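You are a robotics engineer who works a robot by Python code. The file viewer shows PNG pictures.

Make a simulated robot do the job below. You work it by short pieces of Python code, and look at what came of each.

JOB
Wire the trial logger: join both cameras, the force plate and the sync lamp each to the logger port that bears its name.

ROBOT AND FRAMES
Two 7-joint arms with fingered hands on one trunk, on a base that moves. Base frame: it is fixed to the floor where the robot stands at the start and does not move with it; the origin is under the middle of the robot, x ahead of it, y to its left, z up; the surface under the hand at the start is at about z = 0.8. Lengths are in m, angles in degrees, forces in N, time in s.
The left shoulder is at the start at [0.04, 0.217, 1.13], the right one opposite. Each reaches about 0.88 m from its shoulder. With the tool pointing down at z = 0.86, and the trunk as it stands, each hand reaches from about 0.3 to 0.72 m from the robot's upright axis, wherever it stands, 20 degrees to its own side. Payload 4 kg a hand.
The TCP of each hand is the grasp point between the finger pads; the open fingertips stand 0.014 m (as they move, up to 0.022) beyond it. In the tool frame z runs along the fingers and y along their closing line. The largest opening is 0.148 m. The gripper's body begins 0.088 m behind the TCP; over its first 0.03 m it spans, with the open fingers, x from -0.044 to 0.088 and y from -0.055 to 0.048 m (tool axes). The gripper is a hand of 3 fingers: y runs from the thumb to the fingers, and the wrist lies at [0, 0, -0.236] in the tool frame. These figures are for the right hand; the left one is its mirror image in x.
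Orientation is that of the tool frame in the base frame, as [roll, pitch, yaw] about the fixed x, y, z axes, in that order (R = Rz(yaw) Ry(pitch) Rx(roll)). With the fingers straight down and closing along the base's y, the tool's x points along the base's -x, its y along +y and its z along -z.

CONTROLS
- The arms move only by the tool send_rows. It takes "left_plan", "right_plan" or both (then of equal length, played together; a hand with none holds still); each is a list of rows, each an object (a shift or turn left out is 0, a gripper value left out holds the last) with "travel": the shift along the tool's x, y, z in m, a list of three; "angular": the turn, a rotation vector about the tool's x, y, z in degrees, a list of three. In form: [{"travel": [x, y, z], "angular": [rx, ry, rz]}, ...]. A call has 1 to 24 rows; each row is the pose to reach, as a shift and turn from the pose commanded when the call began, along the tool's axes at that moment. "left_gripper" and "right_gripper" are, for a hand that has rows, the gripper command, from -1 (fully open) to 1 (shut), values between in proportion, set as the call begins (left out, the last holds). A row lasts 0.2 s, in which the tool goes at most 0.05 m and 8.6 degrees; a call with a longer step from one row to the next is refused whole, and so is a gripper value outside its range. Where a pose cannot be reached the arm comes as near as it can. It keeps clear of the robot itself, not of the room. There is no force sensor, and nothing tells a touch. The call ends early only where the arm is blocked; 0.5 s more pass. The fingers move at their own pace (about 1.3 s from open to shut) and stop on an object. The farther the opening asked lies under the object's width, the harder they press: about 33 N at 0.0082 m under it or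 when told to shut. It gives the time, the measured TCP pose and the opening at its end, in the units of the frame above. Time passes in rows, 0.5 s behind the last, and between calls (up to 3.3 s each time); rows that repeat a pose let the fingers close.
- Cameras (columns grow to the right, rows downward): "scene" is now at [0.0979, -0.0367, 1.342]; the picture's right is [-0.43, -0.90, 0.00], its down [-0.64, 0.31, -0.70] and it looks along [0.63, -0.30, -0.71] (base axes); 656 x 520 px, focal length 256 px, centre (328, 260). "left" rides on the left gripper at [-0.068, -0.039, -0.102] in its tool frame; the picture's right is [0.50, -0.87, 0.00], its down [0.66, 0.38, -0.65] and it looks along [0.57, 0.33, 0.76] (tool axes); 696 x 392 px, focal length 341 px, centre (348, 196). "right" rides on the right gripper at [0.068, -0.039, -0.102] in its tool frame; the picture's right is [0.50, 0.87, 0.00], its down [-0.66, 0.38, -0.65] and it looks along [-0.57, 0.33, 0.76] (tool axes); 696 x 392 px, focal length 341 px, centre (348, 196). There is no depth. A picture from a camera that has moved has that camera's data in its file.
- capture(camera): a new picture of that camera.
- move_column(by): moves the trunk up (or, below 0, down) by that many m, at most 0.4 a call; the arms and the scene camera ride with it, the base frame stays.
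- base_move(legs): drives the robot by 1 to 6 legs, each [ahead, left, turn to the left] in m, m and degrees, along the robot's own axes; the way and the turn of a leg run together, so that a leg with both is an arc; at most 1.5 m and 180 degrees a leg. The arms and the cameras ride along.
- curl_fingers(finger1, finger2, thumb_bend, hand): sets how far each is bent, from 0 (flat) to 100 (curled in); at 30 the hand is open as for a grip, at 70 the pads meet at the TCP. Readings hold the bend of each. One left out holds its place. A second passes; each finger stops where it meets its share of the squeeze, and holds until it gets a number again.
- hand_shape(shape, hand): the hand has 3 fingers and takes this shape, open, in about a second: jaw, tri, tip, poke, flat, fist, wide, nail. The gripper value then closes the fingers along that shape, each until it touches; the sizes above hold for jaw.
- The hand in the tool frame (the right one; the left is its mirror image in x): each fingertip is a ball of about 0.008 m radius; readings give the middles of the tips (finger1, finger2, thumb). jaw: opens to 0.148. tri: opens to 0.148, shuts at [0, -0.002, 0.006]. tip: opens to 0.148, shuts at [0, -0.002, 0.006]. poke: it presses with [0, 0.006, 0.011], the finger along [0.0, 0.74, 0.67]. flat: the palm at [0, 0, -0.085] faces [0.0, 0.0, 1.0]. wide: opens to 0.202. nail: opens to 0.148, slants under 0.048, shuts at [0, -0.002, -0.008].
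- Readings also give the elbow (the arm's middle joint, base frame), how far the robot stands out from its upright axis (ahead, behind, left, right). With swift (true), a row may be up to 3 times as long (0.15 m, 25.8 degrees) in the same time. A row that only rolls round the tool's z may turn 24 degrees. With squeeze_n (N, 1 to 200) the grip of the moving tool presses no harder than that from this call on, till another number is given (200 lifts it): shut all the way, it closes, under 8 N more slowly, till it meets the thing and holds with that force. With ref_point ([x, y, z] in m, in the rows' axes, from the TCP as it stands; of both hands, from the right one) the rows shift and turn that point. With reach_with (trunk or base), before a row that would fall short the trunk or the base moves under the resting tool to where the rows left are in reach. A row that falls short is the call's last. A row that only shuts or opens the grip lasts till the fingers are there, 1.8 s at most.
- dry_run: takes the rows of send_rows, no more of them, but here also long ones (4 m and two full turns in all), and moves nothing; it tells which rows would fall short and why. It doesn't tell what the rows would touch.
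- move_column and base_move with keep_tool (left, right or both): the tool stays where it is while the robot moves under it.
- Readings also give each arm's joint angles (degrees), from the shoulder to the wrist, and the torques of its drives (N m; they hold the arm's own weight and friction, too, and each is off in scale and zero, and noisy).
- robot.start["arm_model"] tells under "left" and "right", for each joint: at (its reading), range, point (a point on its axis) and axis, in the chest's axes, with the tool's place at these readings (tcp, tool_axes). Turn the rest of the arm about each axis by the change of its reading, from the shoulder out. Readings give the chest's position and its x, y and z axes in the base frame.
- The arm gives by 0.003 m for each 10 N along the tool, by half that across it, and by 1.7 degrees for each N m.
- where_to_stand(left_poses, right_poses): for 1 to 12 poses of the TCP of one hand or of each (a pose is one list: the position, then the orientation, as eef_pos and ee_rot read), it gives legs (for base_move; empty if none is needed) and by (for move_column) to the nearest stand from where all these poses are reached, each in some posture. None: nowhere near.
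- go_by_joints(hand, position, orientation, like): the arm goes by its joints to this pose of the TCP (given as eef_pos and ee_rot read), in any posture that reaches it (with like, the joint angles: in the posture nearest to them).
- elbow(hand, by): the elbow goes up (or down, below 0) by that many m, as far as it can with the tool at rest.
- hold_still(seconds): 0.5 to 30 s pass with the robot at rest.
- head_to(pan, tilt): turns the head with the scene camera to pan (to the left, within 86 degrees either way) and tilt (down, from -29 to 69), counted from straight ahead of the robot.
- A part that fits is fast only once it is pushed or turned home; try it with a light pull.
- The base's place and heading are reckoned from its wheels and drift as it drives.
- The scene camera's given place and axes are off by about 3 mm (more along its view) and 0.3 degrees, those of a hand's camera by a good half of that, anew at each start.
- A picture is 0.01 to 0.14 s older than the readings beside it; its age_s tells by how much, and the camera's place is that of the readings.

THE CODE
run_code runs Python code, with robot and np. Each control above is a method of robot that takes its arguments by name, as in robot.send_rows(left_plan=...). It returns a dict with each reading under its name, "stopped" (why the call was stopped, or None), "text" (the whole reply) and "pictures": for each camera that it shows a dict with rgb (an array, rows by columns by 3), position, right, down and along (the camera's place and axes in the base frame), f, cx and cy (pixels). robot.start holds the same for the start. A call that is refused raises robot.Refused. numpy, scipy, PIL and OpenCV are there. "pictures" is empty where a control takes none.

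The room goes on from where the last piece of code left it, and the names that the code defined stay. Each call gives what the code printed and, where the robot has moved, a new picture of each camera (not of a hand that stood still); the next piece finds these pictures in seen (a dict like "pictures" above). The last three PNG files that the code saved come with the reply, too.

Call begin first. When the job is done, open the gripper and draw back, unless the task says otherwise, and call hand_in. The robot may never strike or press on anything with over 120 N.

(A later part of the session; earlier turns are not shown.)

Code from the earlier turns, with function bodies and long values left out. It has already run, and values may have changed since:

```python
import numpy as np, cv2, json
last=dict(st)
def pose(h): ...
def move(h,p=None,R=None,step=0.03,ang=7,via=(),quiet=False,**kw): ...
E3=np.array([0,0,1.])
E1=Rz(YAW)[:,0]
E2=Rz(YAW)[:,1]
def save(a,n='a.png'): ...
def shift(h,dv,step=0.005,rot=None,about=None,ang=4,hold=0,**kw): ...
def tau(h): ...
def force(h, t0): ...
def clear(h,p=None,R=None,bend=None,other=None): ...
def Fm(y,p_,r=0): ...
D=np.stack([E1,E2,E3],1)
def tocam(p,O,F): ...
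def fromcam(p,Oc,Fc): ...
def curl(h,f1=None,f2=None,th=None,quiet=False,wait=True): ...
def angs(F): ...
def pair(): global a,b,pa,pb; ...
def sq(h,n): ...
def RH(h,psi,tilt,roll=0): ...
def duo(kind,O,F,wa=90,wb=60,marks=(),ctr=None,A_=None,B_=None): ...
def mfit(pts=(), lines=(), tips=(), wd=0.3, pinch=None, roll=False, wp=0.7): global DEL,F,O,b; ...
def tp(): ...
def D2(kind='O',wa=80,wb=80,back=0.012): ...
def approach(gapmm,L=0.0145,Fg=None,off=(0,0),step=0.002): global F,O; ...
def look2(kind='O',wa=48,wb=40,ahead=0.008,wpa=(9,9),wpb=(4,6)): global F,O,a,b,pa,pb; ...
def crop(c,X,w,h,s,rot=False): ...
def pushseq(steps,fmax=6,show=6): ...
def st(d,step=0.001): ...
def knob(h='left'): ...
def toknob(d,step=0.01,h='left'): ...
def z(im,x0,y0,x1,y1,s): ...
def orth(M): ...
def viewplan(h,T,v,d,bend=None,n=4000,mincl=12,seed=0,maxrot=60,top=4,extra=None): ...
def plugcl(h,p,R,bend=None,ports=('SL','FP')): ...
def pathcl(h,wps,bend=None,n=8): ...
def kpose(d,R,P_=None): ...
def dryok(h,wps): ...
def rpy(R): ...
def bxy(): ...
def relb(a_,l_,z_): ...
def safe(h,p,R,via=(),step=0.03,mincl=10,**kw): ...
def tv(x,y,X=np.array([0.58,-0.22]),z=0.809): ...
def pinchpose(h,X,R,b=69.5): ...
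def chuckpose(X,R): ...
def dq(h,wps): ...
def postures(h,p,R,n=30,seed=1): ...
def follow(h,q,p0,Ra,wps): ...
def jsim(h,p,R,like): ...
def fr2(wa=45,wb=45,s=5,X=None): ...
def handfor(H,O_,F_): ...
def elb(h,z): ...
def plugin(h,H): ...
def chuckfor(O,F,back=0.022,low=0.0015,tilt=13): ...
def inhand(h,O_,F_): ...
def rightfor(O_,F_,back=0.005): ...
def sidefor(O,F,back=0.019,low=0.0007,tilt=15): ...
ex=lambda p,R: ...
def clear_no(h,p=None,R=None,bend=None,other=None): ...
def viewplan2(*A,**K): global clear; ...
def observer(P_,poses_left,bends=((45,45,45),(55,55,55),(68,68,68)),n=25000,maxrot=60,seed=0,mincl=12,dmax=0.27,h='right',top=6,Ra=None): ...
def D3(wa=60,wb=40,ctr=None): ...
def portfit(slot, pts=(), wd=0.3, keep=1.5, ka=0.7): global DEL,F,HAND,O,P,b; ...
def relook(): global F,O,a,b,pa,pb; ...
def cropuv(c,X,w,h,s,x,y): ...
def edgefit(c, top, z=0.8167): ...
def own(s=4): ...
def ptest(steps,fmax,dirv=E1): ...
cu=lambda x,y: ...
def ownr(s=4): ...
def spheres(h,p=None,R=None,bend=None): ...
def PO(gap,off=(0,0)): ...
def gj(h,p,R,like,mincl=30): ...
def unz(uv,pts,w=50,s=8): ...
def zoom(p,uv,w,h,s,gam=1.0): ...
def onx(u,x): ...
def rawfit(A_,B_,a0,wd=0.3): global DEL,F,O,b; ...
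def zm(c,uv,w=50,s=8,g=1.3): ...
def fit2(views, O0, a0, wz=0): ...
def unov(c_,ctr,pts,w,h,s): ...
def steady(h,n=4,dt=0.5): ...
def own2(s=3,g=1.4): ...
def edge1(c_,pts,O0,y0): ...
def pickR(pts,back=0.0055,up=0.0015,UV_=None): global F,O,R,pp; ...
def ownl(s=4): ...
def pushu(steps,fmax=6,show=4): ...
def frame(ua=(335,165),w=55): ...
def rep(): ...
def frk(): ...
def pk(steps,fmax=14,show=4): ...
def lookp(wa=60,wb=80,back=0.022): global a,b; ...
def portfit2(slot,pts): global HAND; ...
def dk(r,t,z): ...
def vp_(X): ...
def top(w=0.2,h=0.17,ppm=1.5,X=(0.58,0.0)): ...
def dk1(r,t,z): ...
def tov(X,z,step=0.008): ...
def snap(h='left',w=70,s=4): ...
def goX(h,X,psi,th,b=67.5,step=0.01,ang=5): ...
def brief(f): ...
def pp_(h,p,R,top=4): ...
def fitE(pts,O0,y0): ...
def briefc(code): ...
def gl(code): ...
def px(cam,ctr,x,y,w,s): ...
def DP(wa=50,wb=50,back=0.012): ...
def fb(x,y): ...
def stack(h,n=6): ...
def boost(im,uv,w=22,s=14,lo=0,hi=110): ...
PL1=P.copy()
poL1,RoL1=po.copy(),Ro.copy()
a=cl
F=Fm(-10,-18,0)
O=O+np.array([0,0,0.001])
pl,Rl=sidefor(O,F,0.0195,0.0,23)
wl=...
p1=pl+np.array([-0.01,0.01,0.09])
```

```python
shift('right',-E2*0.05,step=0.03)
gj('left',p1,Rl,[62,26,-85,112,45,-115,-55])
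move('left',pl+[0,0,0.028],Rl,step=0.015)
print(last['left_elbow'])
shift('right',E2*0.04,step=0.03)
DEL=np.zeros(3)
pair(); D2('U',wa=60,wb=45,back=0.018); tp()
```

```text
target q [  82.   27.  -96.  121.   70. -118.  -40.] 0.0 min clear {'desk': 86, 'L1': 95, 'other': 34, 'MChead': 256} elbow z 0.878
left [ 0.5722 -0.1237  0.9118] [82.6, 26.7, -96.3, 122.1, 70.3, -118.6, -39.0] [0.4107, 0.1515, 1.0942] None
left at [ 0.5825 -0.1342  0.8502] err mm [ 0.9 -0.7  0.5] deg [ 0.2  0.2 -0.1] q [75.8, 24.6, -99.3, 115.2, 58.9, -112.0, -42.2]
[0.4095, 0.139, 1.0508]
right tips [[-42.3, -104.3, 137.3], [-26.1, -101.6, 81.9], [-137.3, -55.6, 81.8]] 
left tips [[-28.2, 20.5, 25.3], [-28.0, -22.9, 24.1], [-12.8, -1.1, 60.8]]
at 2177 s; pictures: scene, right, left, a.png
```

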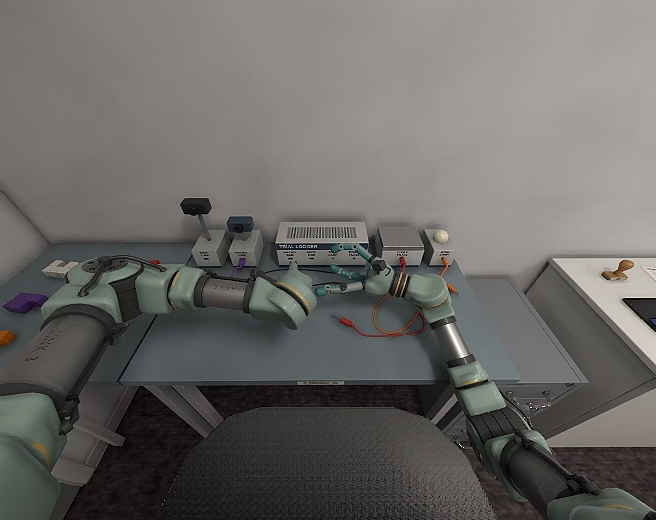

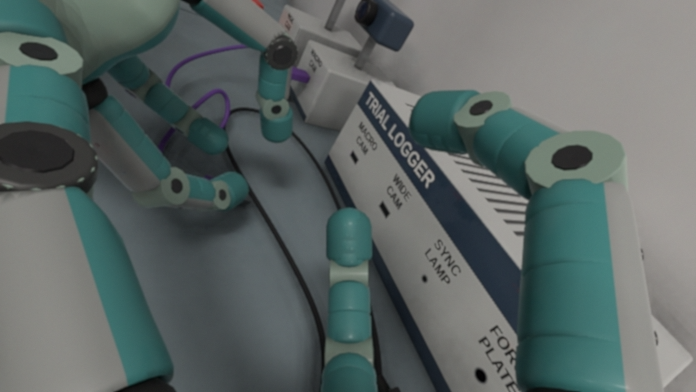

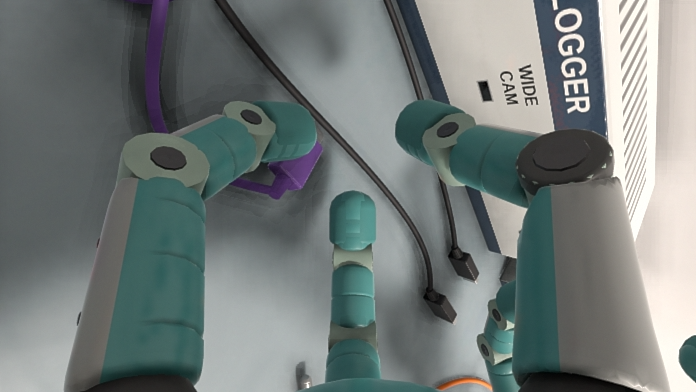

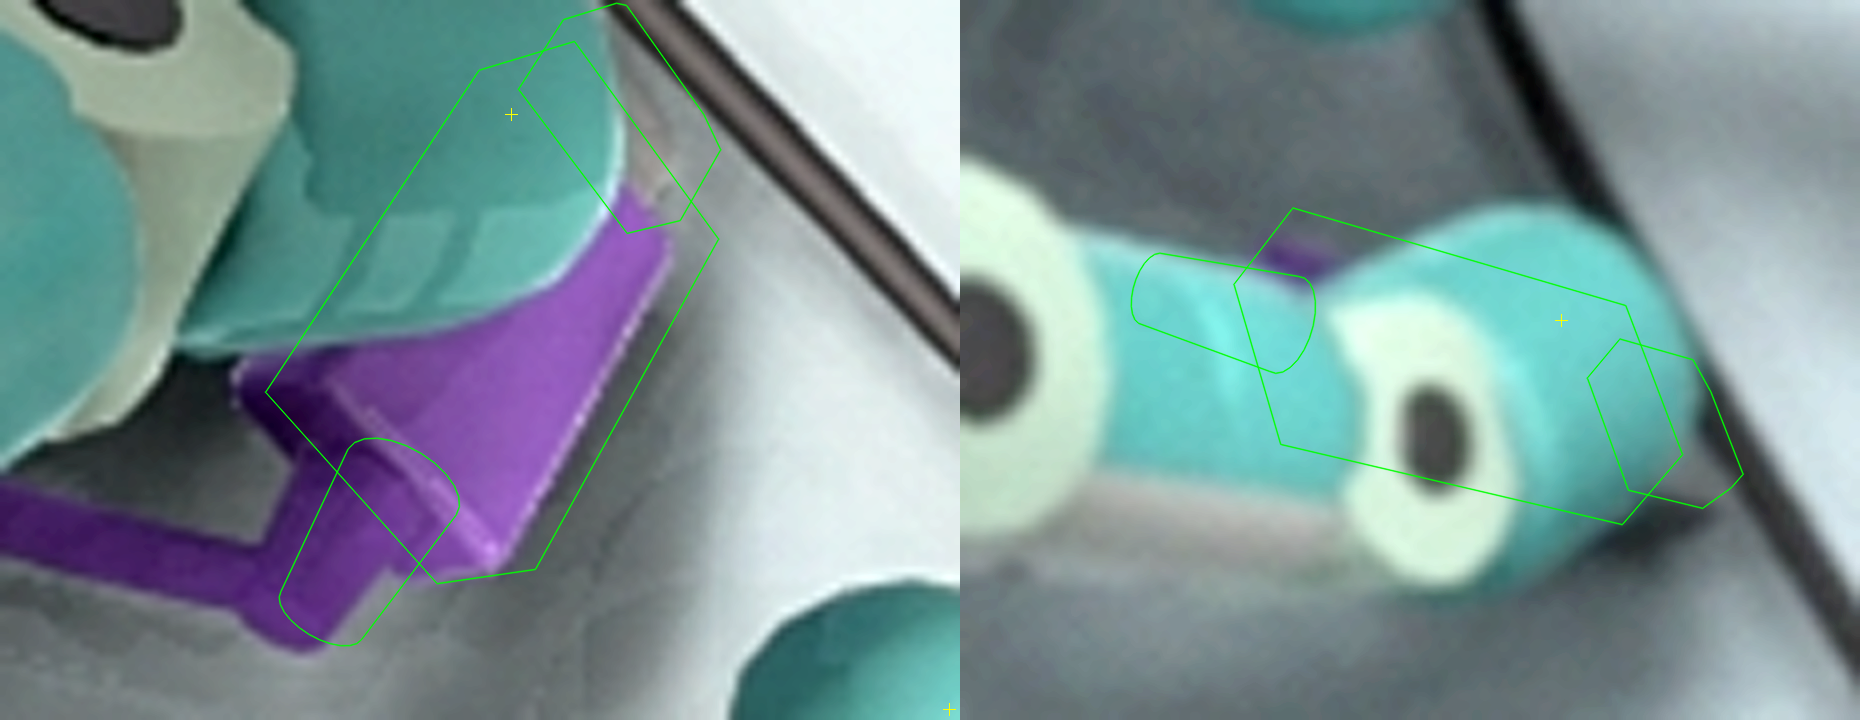

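```python
t0=tau('left')
move('left',pl+[0,0,0.005],Rl,step=0.005)
print(force('left',t0))
pair(); D2('U',wa=60,wb=45,back=0.018); tp()
```

```text
left at [ 0.581  -0.1326  0.8258] err mm [-0.6  0.9 -0.9] deg [-0.3 -0.2  0. ] q [73.1, 24.6, -100.7, 113.7, 54.0, -109.4, -42.2]
[-0.4528  0.0721  0.7338]
right tips [[-42.2, -104.3, 137.3], [-26.1, -101.6, 81.9], [-137.4, -55.7, 81.8]] 
left tips [[-22.4, 21.6, 1.3], [-22.3, -21.8, 0.4], [-7.4, 0.0, 37.2]]
at 2179 s; pictures: scene, left, a.png
```

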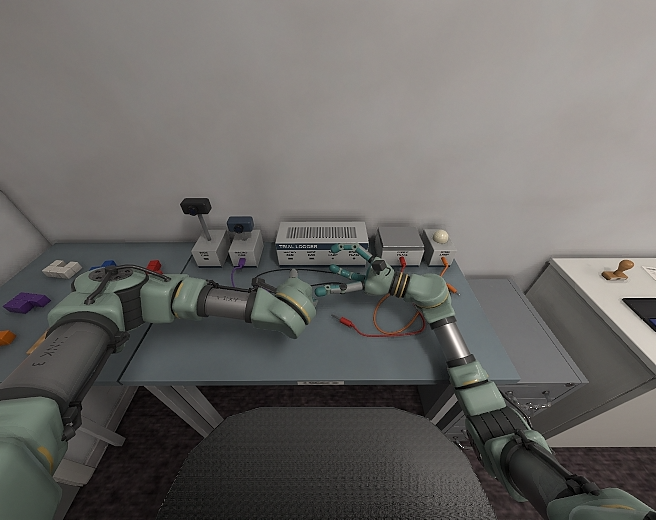

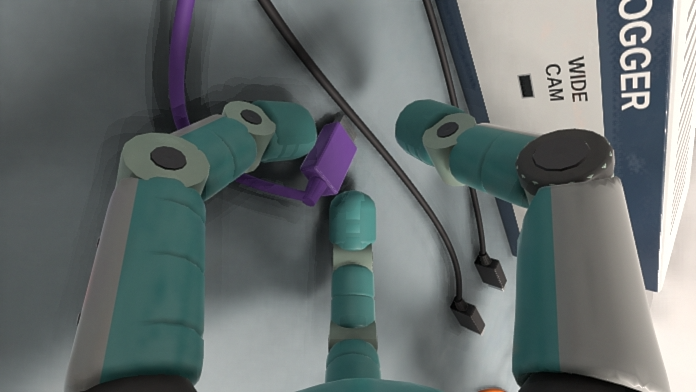

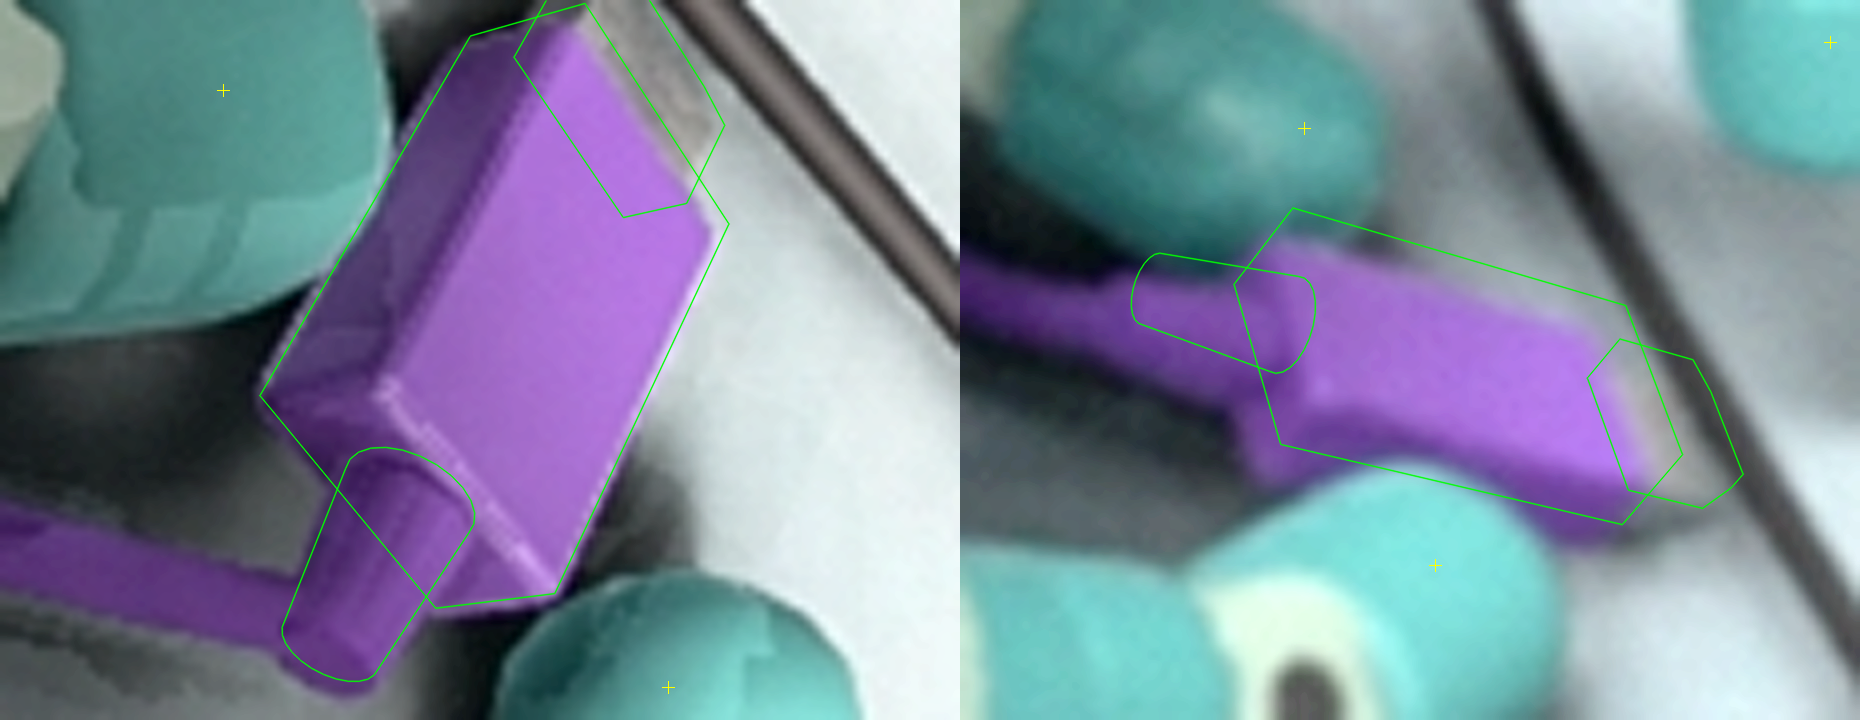

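```python
mfit(pts=[(572,20,(-0.3,7.7,3.7)),(460,45,(-0.3,7.7,-3.7)),(712,232,(-0.3,-7.7,3.7)),(257,402,(-27.7,7.7,-3.7)),(380,395,(-27.7,7.7,3.7)),(557,595,(-27.7,-7.7,3.7)),
 (1275,235,(-27.7,7.7,3.7)),(1592,325,(-0.3,7.7,3.7)),(1650,478,(-0.3,-7.7,3.7)),(1603,552,(-0.3,-7.7,-3.7)),(1315,400,(-27.7,-7.7,3.7)),(1262,478,(-27.7,-7.7,-3.7))],roll=True,wd=0.3)
p0,Ra=pose('left')
cur=(p0+Ra@np.array([0,0.0088,0.006])-O)@F*1000; print('closed mid',cur)
dv=np.array([-20.0,0,-0.3])-cur; print(dv, 'z of tips',(O+F@np.array([-0.020,0,-0.0003]))[2])
curl('left',63,63,60)
shift('left',F@dv*1e-3,step=0.002)
print(force('left',t0)); tp()
pair(); D2('U',wa=60,wb=45,back=0.018); tp()
```

```text
d [1.1 2.2 1.3] dO [-0.9  0.5  0.4] ypr [  6.8 -17.5   1.3] res [-0.1 -0.3  0.4  0.3 -0.2 -0.6  1.1  1.  -0.1 -0.7 -1.2  0.4 -0.5  0.6  0.5  0.7  0.3  0.2 -0.7 -0.8  0.5 -0.  -0.1 -0.8]
right tips [[-43.9, -100.1, 139.6], [-27.2, -98.4, 84.3], [-137.5, -50.3, 82.7]] 
left tips [[-21.0, 21.5, 0.8], [-21.8, -21.9, 0.4], [-6.7, 0.1, 37.0]]
closed mid [-20.3388   0.6865   3.939 ]
[ 0.3388 -0.6865 -4.239 ] z of tips 0.8111402759137274
bend [63.0, 63.0, 60.0] tips [[-18.4, 10.9, 6.0], [18.1, 9.1, 6.3], [0.8, -27.0, 6.1]]
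[0.0473 0.2262 0.2519]
right tips [[-43.9, -100.2, 139.6], [-27.2, -98.4, 84.3], [-137.5, -50.1, 82.7]] 
left tips [[-20.7, 18.9, -2.6], [-20.5, -17.6, -0.4], [-6.6, -0.0, 32.7]]
right tips [[-43.9, -100.2, 139.6], [-27.2, -98.5, 84.3], [-137.5, -50.4, 82.7]] 
left tips [[-20.9, 18.9, -2.4], [-20.8, -17.6, -0.2], [-6.8, -0.0, 33.0]]
at 2183 s; pictures: scene, left, a.png
```

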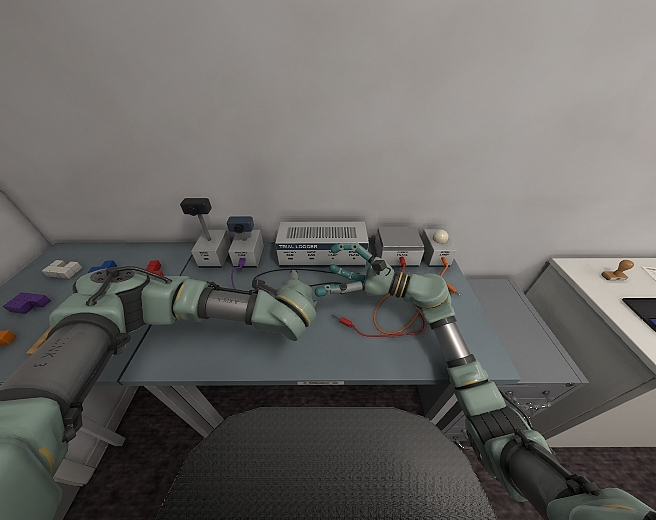

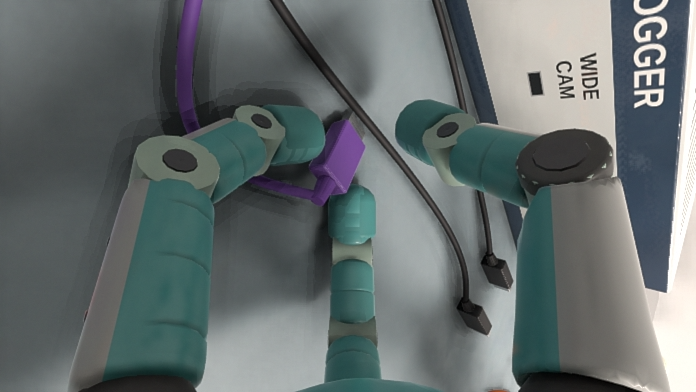

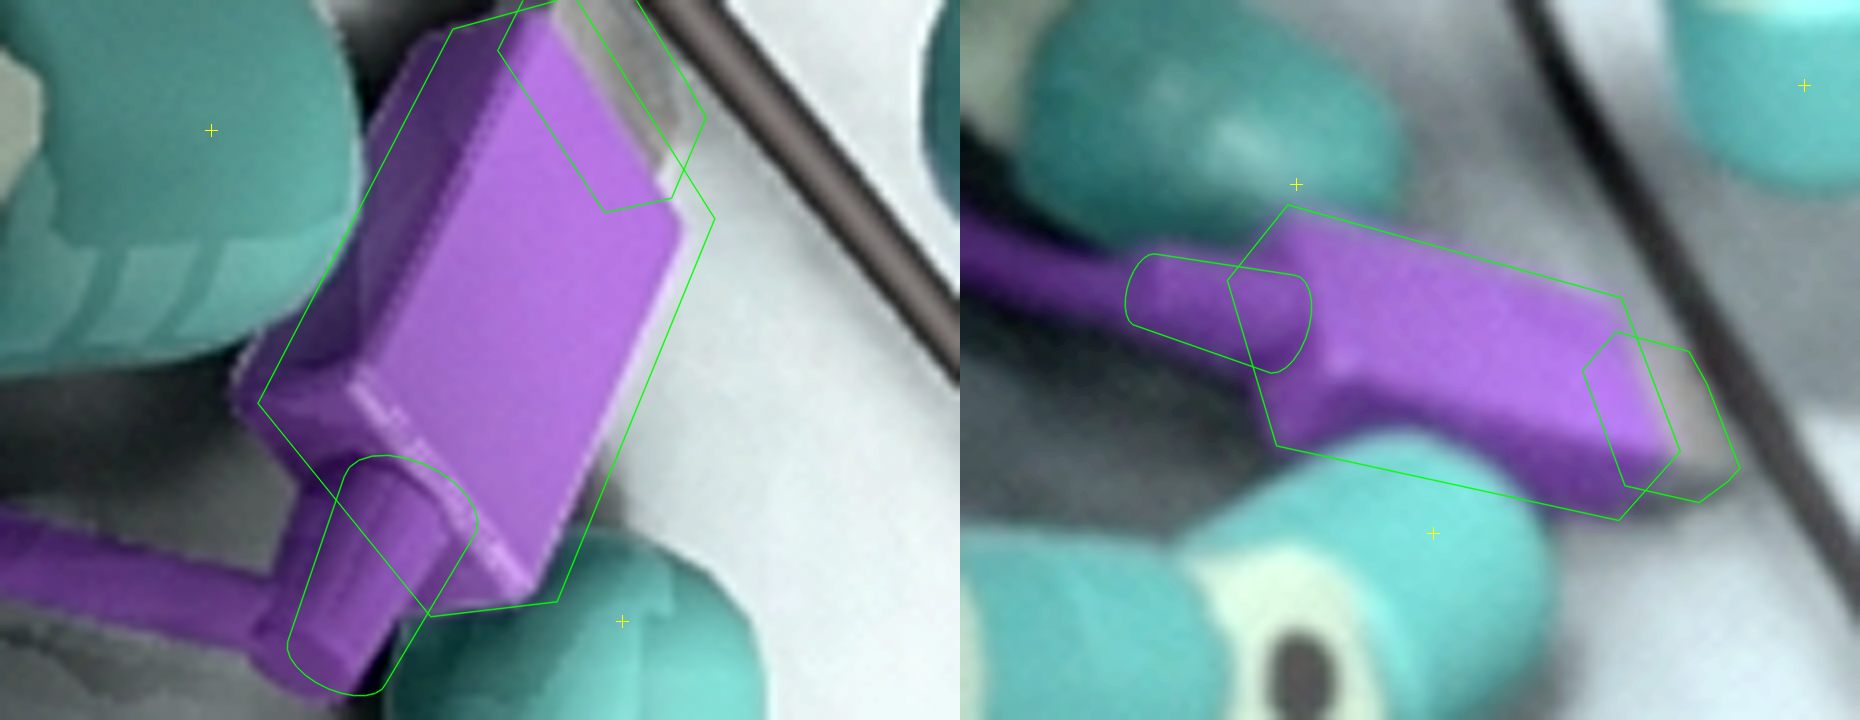

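```python
mfit(pts=[(545,12,(-0.3,7.7,3.7)),(425,40,(-0.3,7.7,-3.7)),(685,228,(-0.3,-7.7,3.7)),(228,392,(-27.7,7.7,-3.7)),(350,385,(-27.7,7.7,3.7)),(528,595,(-27.7,-7.7,3.7)),
 (1290,212,(-27.7,7.7,3.7)),(1615,300,(-0.3,7.7,3.7)),(1668,450,(-0.3,-7.7,3.7)),(1620,523,(-0.3,-7.7,-3.7)),(1335,368,(-27.7,-7.7,3.7)),(1280,450,(-27.7,-7.7,-3.7))],roll=True,wd=0.3)
p0,Ra=pose('left')
cur=(p0+Ra@np.array([0,0.0088,0.006])-O)@F*1000; print('closed mid',cur)
dv=np.array([-20.0,0,-0.5])-cur; print(dv)
if abs(dv[2])>0.6: shift('left',F@dv*1e-3,step=0.002)
print(force('left',t0))
ims=[]
sq('left',8)
for n in (64.5,65.5,66.2):
    curl('left',n,n,None); ims.append(fr2())
steady('left',2)
save(np.hstack(ims),'a.png')
```

```text
d [-1.1  0.9 -0.4] dO [-1.1  0.6 -0.6] ypr [  5.9 -17.4   0. ] res [-0.3 -0.5  0.9  0.1 -0.3 -0.4  0.7  1.4  0.1 -0.7 -1.1  0.1 -0.3  0.2  0.1  0.8  0.4  0.3 -0.4 -0.5  0.2  0.1 -0.1 -0.9]
right tips [[-42.1, -103.0, 138.2], [-25.6, -100.0, 82.8], [-136.6, -53.5, 82.4]] 
left tips [[-20.3, 18.0, -1.1], [-19.6, -18.5, 0.5], [-5.9, -1.3, 33.9]]
closed mid [-19.6693  -0.4039   0.8542]
[-0.3307  0.4039 -1.3542]
[-0.981  -0.0797  1.0717]
bend [64.0, 64.0, 60.0] tips [[-17.2, 10.0, 5.9], [16.3, 8.7, 6.1], [0.8, -27.0, 6.1]]
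bend [64.0, 65.0, 60.0] tips [[-15.9, 8.6, 5.7], [14.4, 9.3, 6.3], [0.8, -27.0, 6.1]]
bend [65.0, 66.0, 60.0] tips [[-15.9, 7.7, 6.8], [14.1, 7.1, 5.6], [0.8, -27.0, 6.1]]
left tips [[-15.9, 7.7, 6.8], [14.1, 7.1, 5.6], [0.8, -27.0, 6.1]] swing [0. 0. 0.]
at 2190 s; pictures: scene, left, a.png
```

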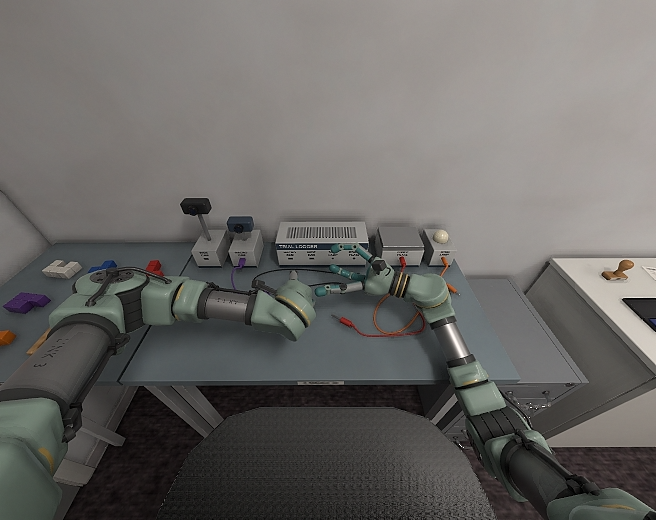

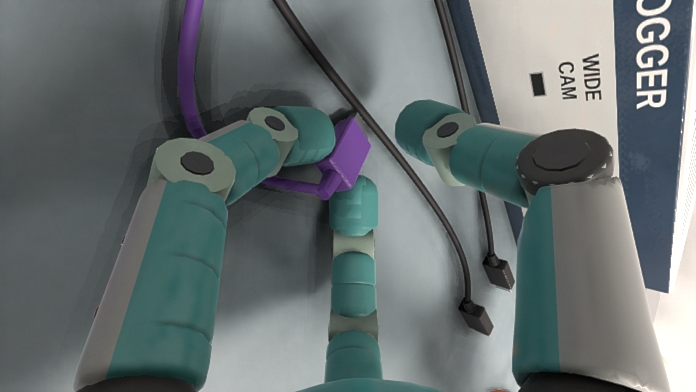

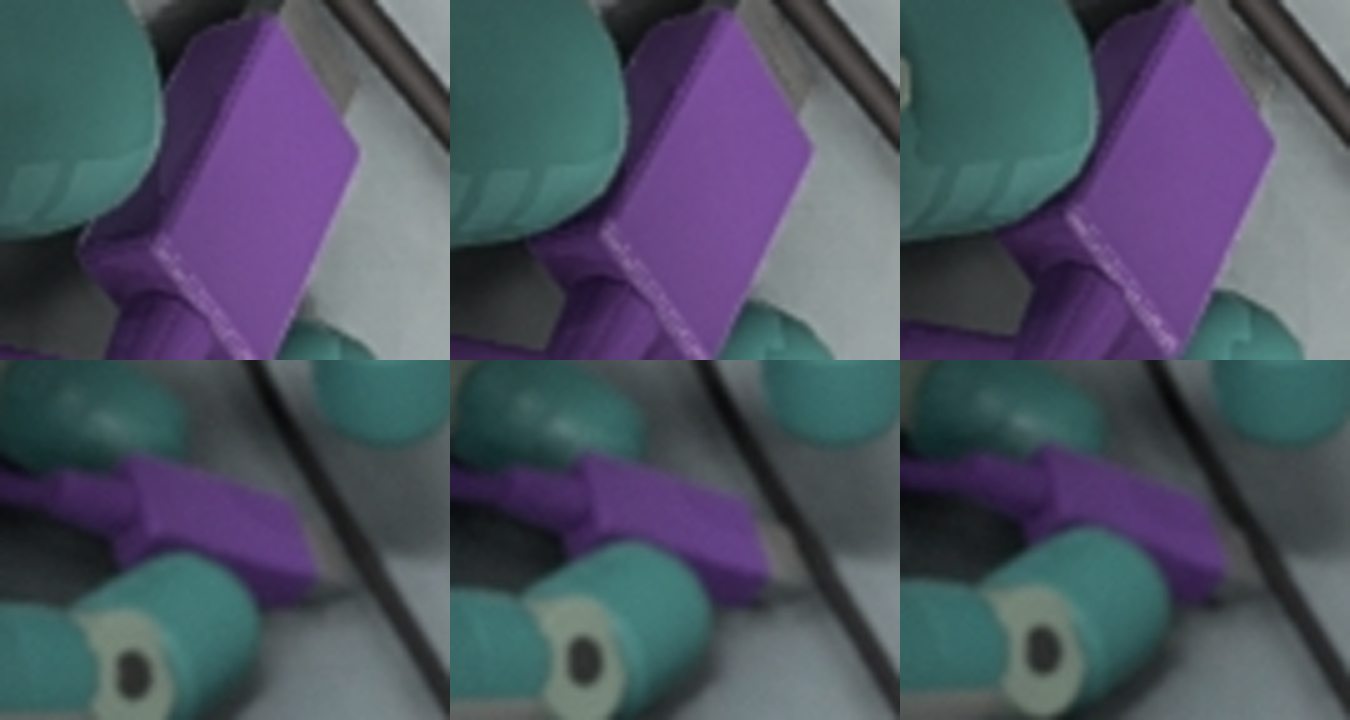

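```python
HL=inhand('left',O,F)
shift('left',-E1*0.005+E3*0.002,step=0.002)
shift('left',E3*0.010,step=0.003)
steady('left',2)
O,F=plugin('left',HL)
pair(); D2('U',wa=60,wb=45,back=0.016); tp()
```

```text
left tips [[-15.9, 7.7, 6.8], [14.1, 7.1, 5.6], [0.8, -27.0, 6.1]] swing [0. 0. 0.]
right tips [[-35.3, -104.0, 128.8], [-18.8, -101.0, 73.4], [-129.7, -54.3, 73.0]] 
left tips [[-20.2, 15.6, 0.1], [-21.3, -14.4, 1.1], [-7.7, -1.2, 32.4]]
at 2194 s; pictures: scene, left, a.png
```

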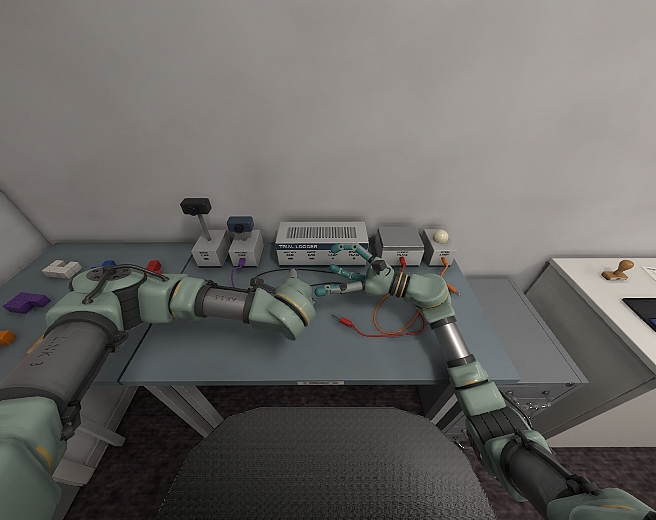

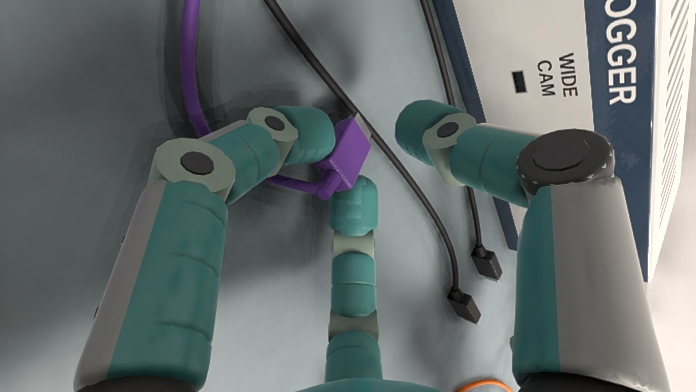

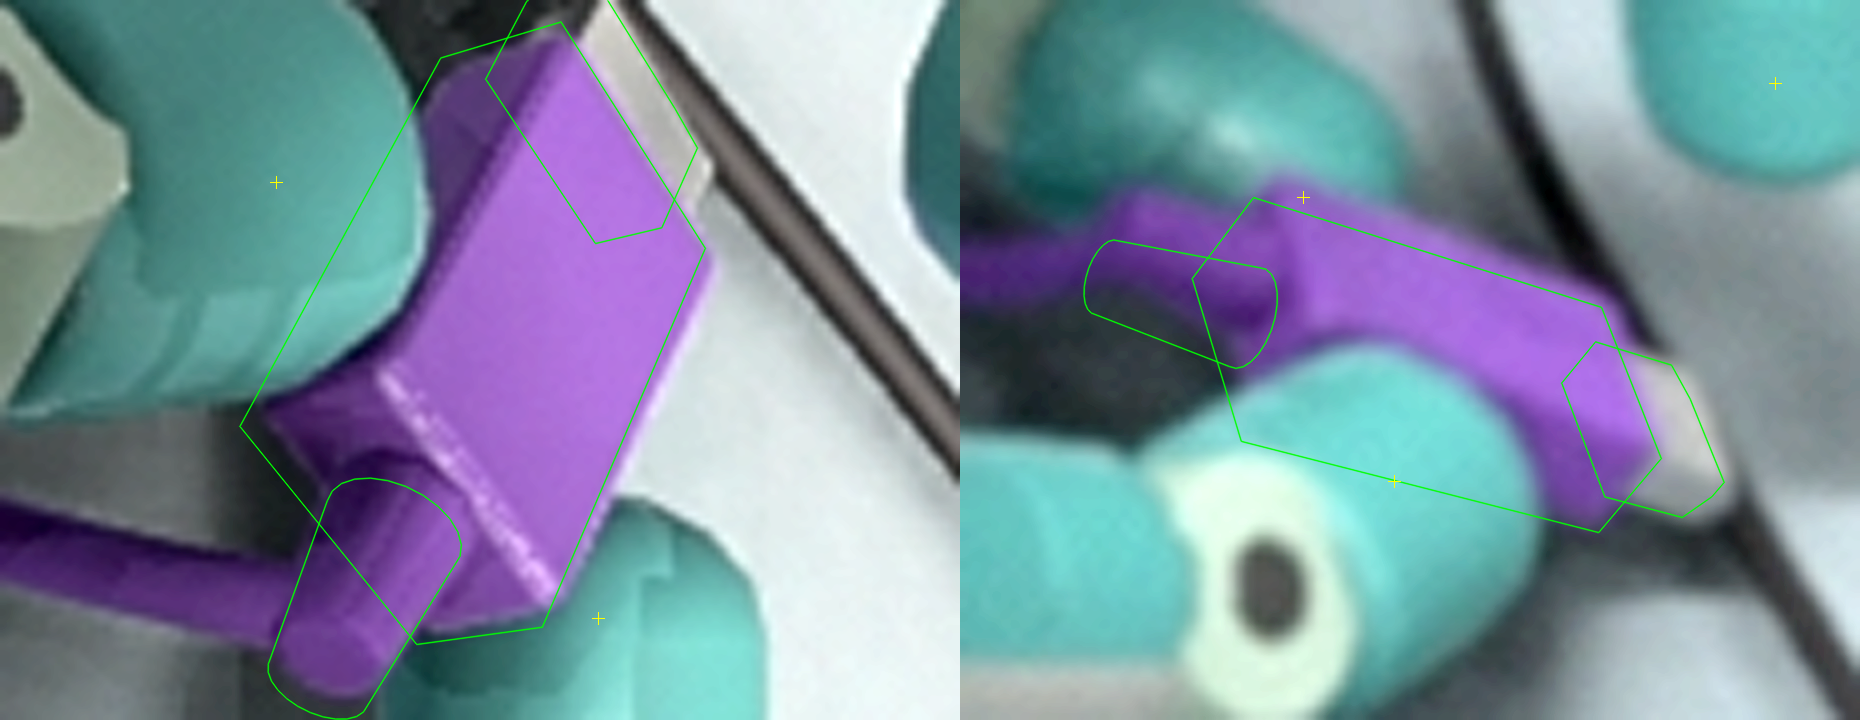

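```python
mfit(pts=[(563,35,(-0.3,7.7,3.7)),(452,68,(-0.3,7.7,-3.7)),(717,262,(-0.3,-7.7,3.7)),(257,408,(-27.7,7.7,-3.7)),(380,375,(-27.7,7.7,3.7)),(558,603,(-27.7,-7.7,3.7)),
 (1277,172,(-27.7,7.7,3.7)),(1610,290,(-0.3,7.7,3.7)),(1663,432,(-0.3,-7.7,3.7)),(1607,520,(-0.3,-7.7,-3.7)),(1310,312,(-27.7,-7.7,3.7))],roll=True,wd=0.3)
HL=inhand('left',O,F); HAND=tocam(a,O,F); print(HL)
P=PL1.copy()
for g in (15,0,-4,-9.5):
    w_=handfor(HL,PO(g),D)
    print(g,[ (t_,clear('left',*w_,bend=(65,65,t_))) for t_ in (60,63)])
pp_('left',*handfor(HL,PO(0),D))
```

```text
d [-0.3  0.5 -0.9] dO [-0.4 -0.3  1.2] ypr [  2.6 -19.5  -3.9] res [ 0.4 -0.5  0.5  0.6 -0.5 -0.7  0.3  0.2 -0.3 -0.1 -0.5  0.6 -0.5 -0.4 -0.1  1.2  0.1  0.5 -0.4 -1.1  0.8 -0.1]
right tips [[-33.5, -111.1, 120.2], [-15.1, -104.6, 65.8], [-128.4, -63.9, 63.2]] 
left tips [[-20.3, 14.8, -0.9], [-19.8, -15.2, -1.4], [-8.1, -2.9, 31.0]]
(array([-0.0002, -0.0007,  0.0246]), array([[ 0.0461, -0.9977, -0.0493],
       [-0.3469,  0.0303, -0.9374],
       [ 0.9368,  0.0603, -0.3447]]))
15 [(60, {'desk': 22, 'L1': 24, 'other': 36}), (63, {'desk': 22, 'L1': 26, 'other': 36})]
0 [(60, {'desk': 22, 'L1': 9, 'other': 31}), (63, {'desk': 22, 'L1': 11, 'other': 31})]
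-4 [(60, {'desk': 22, 'L1': 5, 'other': 29}), (63, {'desk': 22, 'L1': 7, 'other': 29})]
-9.5 [(60, {'desk': 22, 'L1': -1, 'other': 26}), (63, {'desk': 22, 'L1': 1, 'other': 26})]
    left [45, 24, -66, 101, 10, -88, -83] 43 [0.33 0.14 0.91]
    left [31, 14, -42, 101, 1, -79, -109] 37 [0.27 0.09 0.84]
    left [42, 22, -61, 101, 138, 86, 42] 26 [0.32 0.14 0.89]
at 2194 s; pictures: none, as the robot has not moved
```

```python
curl('left',None,None,62.5); steady('left',2)
shift('right',-E2*0.03,step=0.03)
wl=[handfor(HL,PO(75,(-8,-5)),Fm(1.5,-12,-2)),handfor(HL,PO(45,(0,0)),Fm(0,-4,0)),handfor(HL,PO(12),D)]
print(dq('left',wl),pathcl('left',wl,bend=(65,65,62)))
for w_ in wl:
    move('left',*w_,step=0.006,ang=2)
print(last['left_elbow']); steady('left',2)
curl('right',68,68,68)
wr=[(poL1-0.03*E1-0.02*E2+[0,0,0.02],RoL1),(poL1,RoL1)]
print(dq('right',wr),pathcl('right',wr,bend=(68,68,68)))
move('right',poL1,RoL1,via=[wr[0]],step=0.02)
DEL=np.zeros(3)
pair(); O,F=fromcam(a,*HAND); DP(wa=62,wb=68,back=0.024)
```

```text
bend [66.0, 64.0, 62.0] tips [[-13.1, 8.2, 6.4], [16.6, 8.2, 8.2], [0.1, -23.5, 6.2]]
left tips [[-13.1, 8.2, 6.4], [16.6, 8.2, 8.2], [0.1, -23.5, 6.2]] swing [0. 0. 0.]
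ok {'desk': 14, 'L1': 22, 'other': 42}
left at [ 0.593  -0.1183  0.8486] err mm [ 0.3 -1.2  0.8] deg [-0.1  0.2  0.4] q [73.5, 27.0, -102.1, 116.1, 47.0, -111.2, -42.3]
left at [ 0.6213 -0.1106  0.8486] err mm [-0.4  0.8 -1.1] deg [-0.1 -0.1  0.2] q [73.0, 27.8, -106.2, 111.7, 33.1, -104.8, -44.2]
left at [ 0.6545 -0.1154  0.8471] err mm [ 0.5 -1.2 -1. ] deg [ 0.4 -0.  -0.3] q [73.6, 26.1, -107.8, 104.4, 26.6, -98.2, -45.3]
[0.4005, 0.1522, 1.0382]
left tips [[-13.1, 8.2, 6.4], [16.6, 8.2, 8.2], [0.1, -23.5, 6.2]] swing [0. 0. 0.]
bend [68.0, 68.0, 68.0] tips [[11.1, 5.3, 6.2], [-10.1, 5.8, 6.3], [0.2, -12.5, 6.5]]
ok {'desk': 27, 'L1': 13, 'other': 39}
right at [ 0.6554 -0.2043  0.8668] err mm [ 0.2  2.  -0.7] deg [0.3 0.2 0.3] q [39.5, 11.7, -26.9, 75.1, -115.5, 60.4, -156.2]
at 2208 s; pictures: scene, right, left, a.png
```

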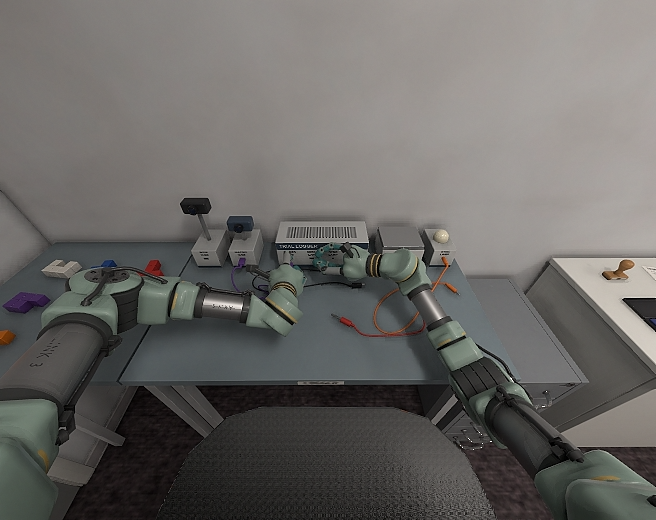

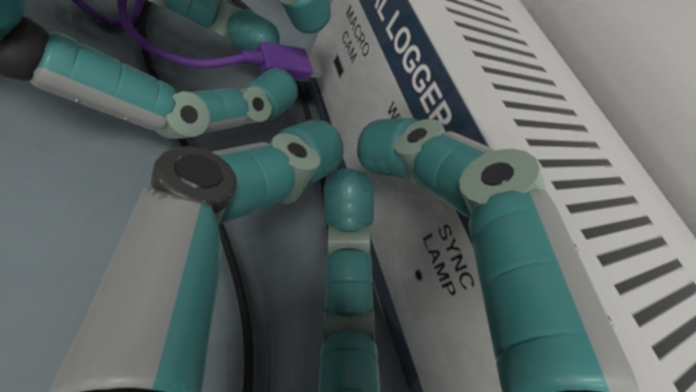

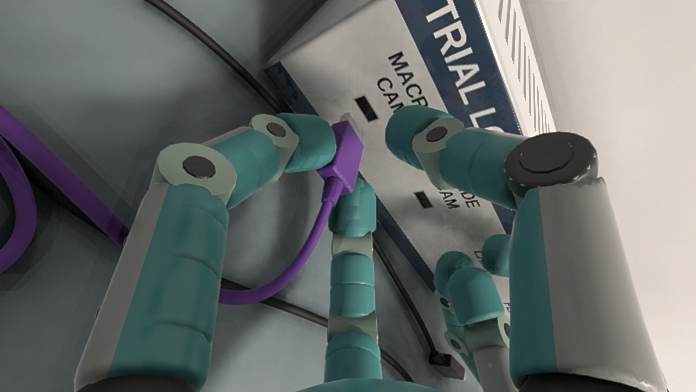

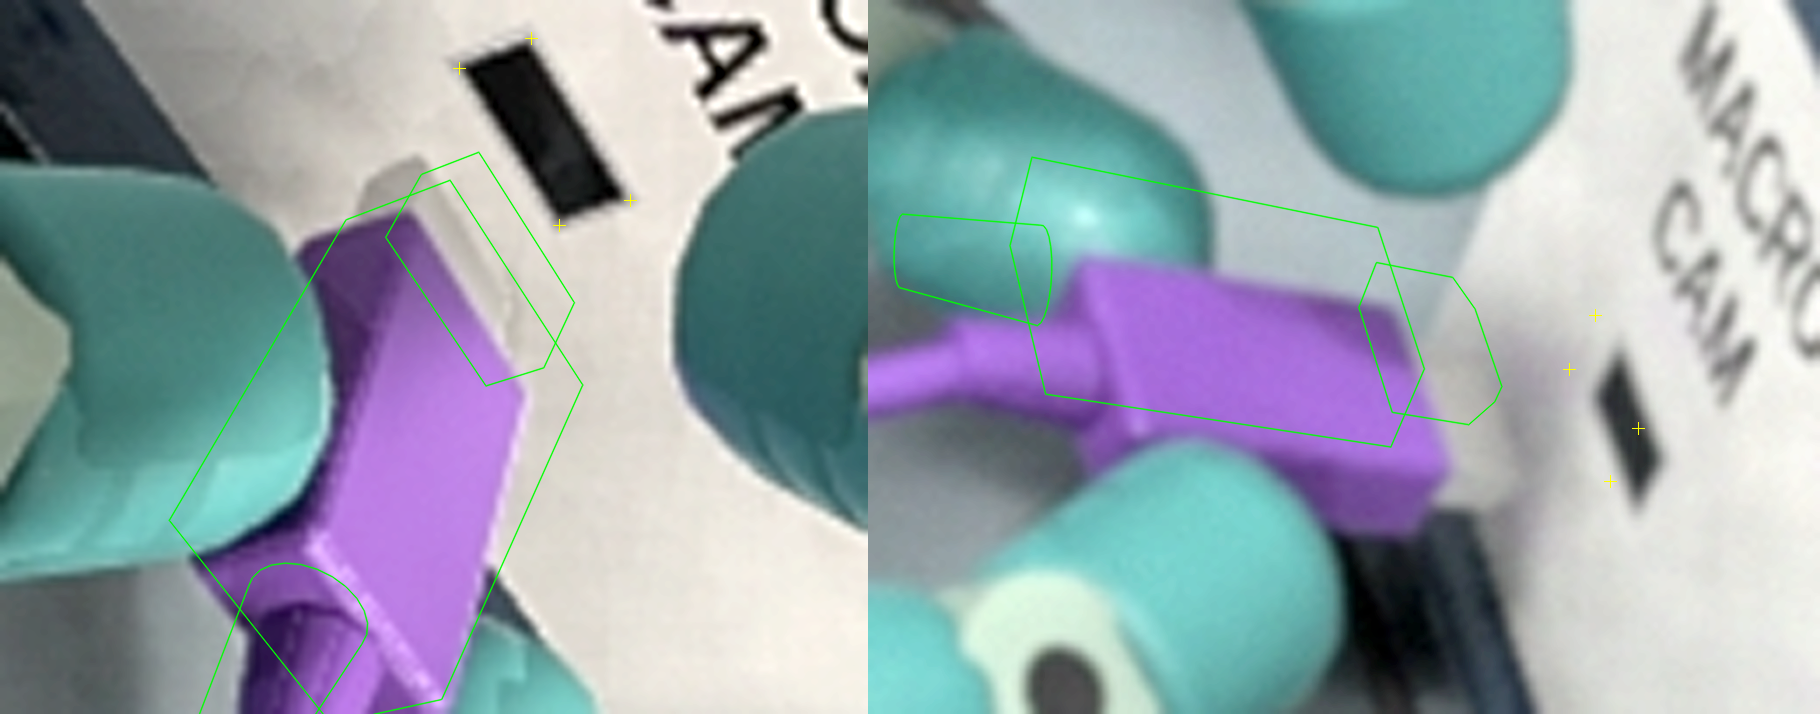

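```python
print(last['right_elbow'])
portfit([(530,37,(1,1)),(457,67,(1,-1)),(560,226,(-1,-1)),(630,200,(-1,1)),(1622,347,(1,1)),(1595,400,(1,-1)),(1638,512,(-1,-1)),(1666,460,(-1,1))],
 [(408,210,(-0.3,7.7,3.7)),(300,245,(-0.3,7.7,-3.7)),(527,395,(-0.3,-7.7,3.7)),(312,543,(-27.7,7.7,3.7)),(190,565,(-27.7,7.7,-3.7)),
  (1085,260,(-27.7,7.7,3.7)),(1395,308,(-0.3,7.7,3.7)),(1452,465,(-0.3,-7.7,3.7)),(1418,538,(-0.3,-7.7,-3.7)),(1138,428,(-27.7,-7.7,3.7))],keep=0.1,ka=0.03)
DP(wa=62,wb=68,back=0.024); tp()
```

```text
[0.2712, -0.4685, 0.877]
res [ 0.1  0.   0.3  0.  -0.2 -0.2 -0.  -0.1 -0.  -0.1 -0.   0.  -0.1  0.2 -0.   0.1  0.   0.4  0.8 -0.  -0.8 -0.4 -0.7 -0.3  0.6  0.5 -0.2  0.   0.4  0.9  0.3
  0.4 -0.6 -1.5  0.1 -0.1] 
d [-1.7  3.7  0.4] dP [-0.4  0.2  0.3] dO [ 0.9 -0.3 -4.4] ypr [ 6.4 -4.6  6.1] tip rel port [-10.5   1.3  -3.7]
right tips [[-20.9, -77.5, 45.1], [-23.0, -83.8, 25.0], [-37.0, -70.8, 33.6]] 
left tips [[-20.5, 13.0, -2.9], [-20.7, -16.7, -1.9], [-13.1, 0.8, 28.4]]
at 2208 s; pictures: a.png
```

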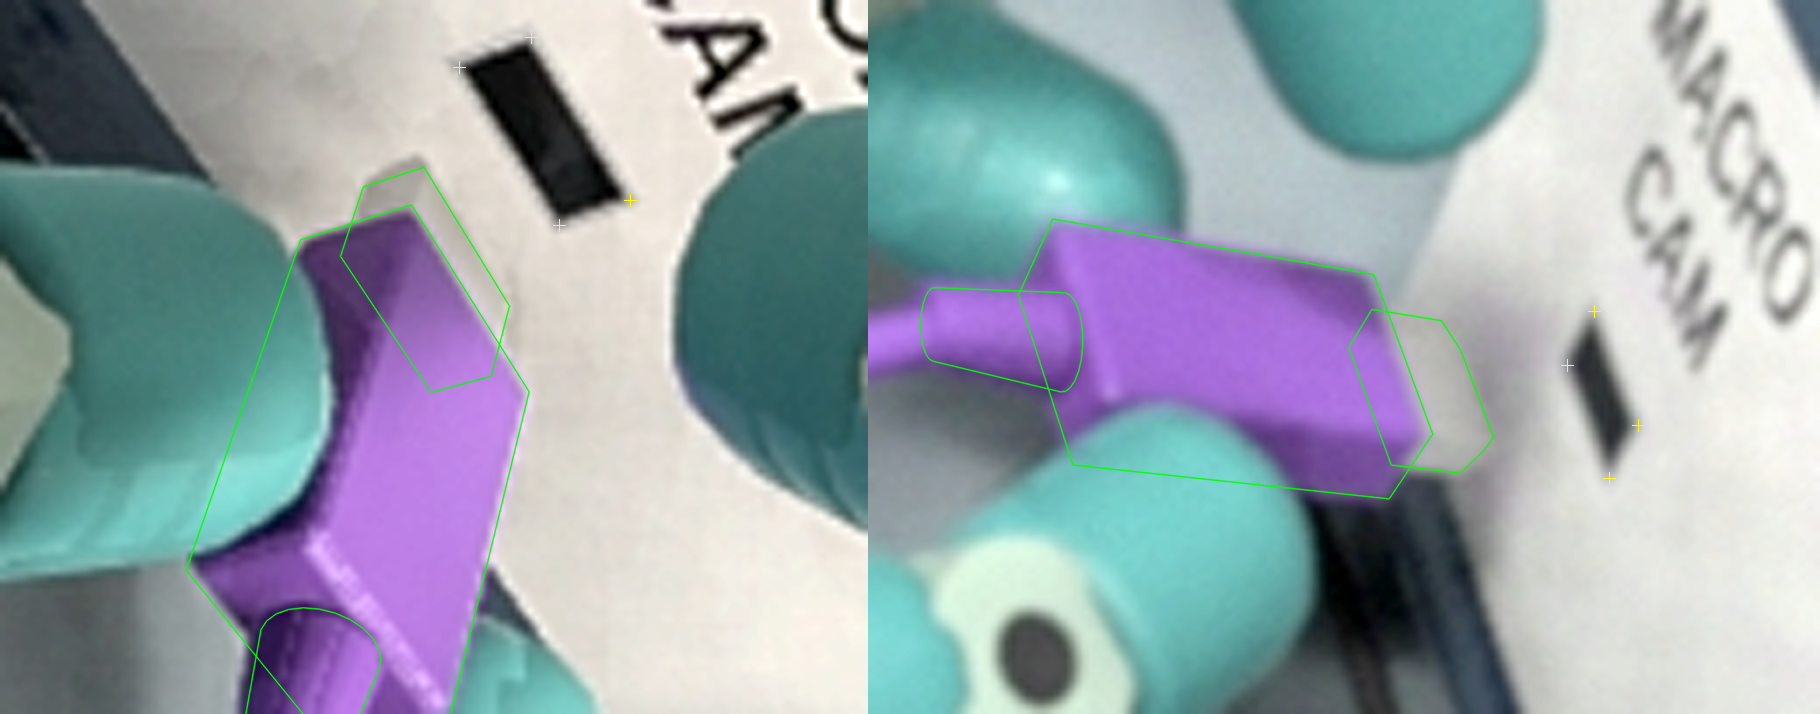

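```python
approach(4,L=0.0095,Fg=D)
relook(); DP(wa=55,wb=58,back=0.018)
```

```text
move [ 6.  -1.4  3.7] [-5.8 -4.9 -6.2]
tip rel port [-4.3 -1.5  0.1] [-0.   0.1  0.1]
at 2211 s; pictures: scene, left, a.png
```

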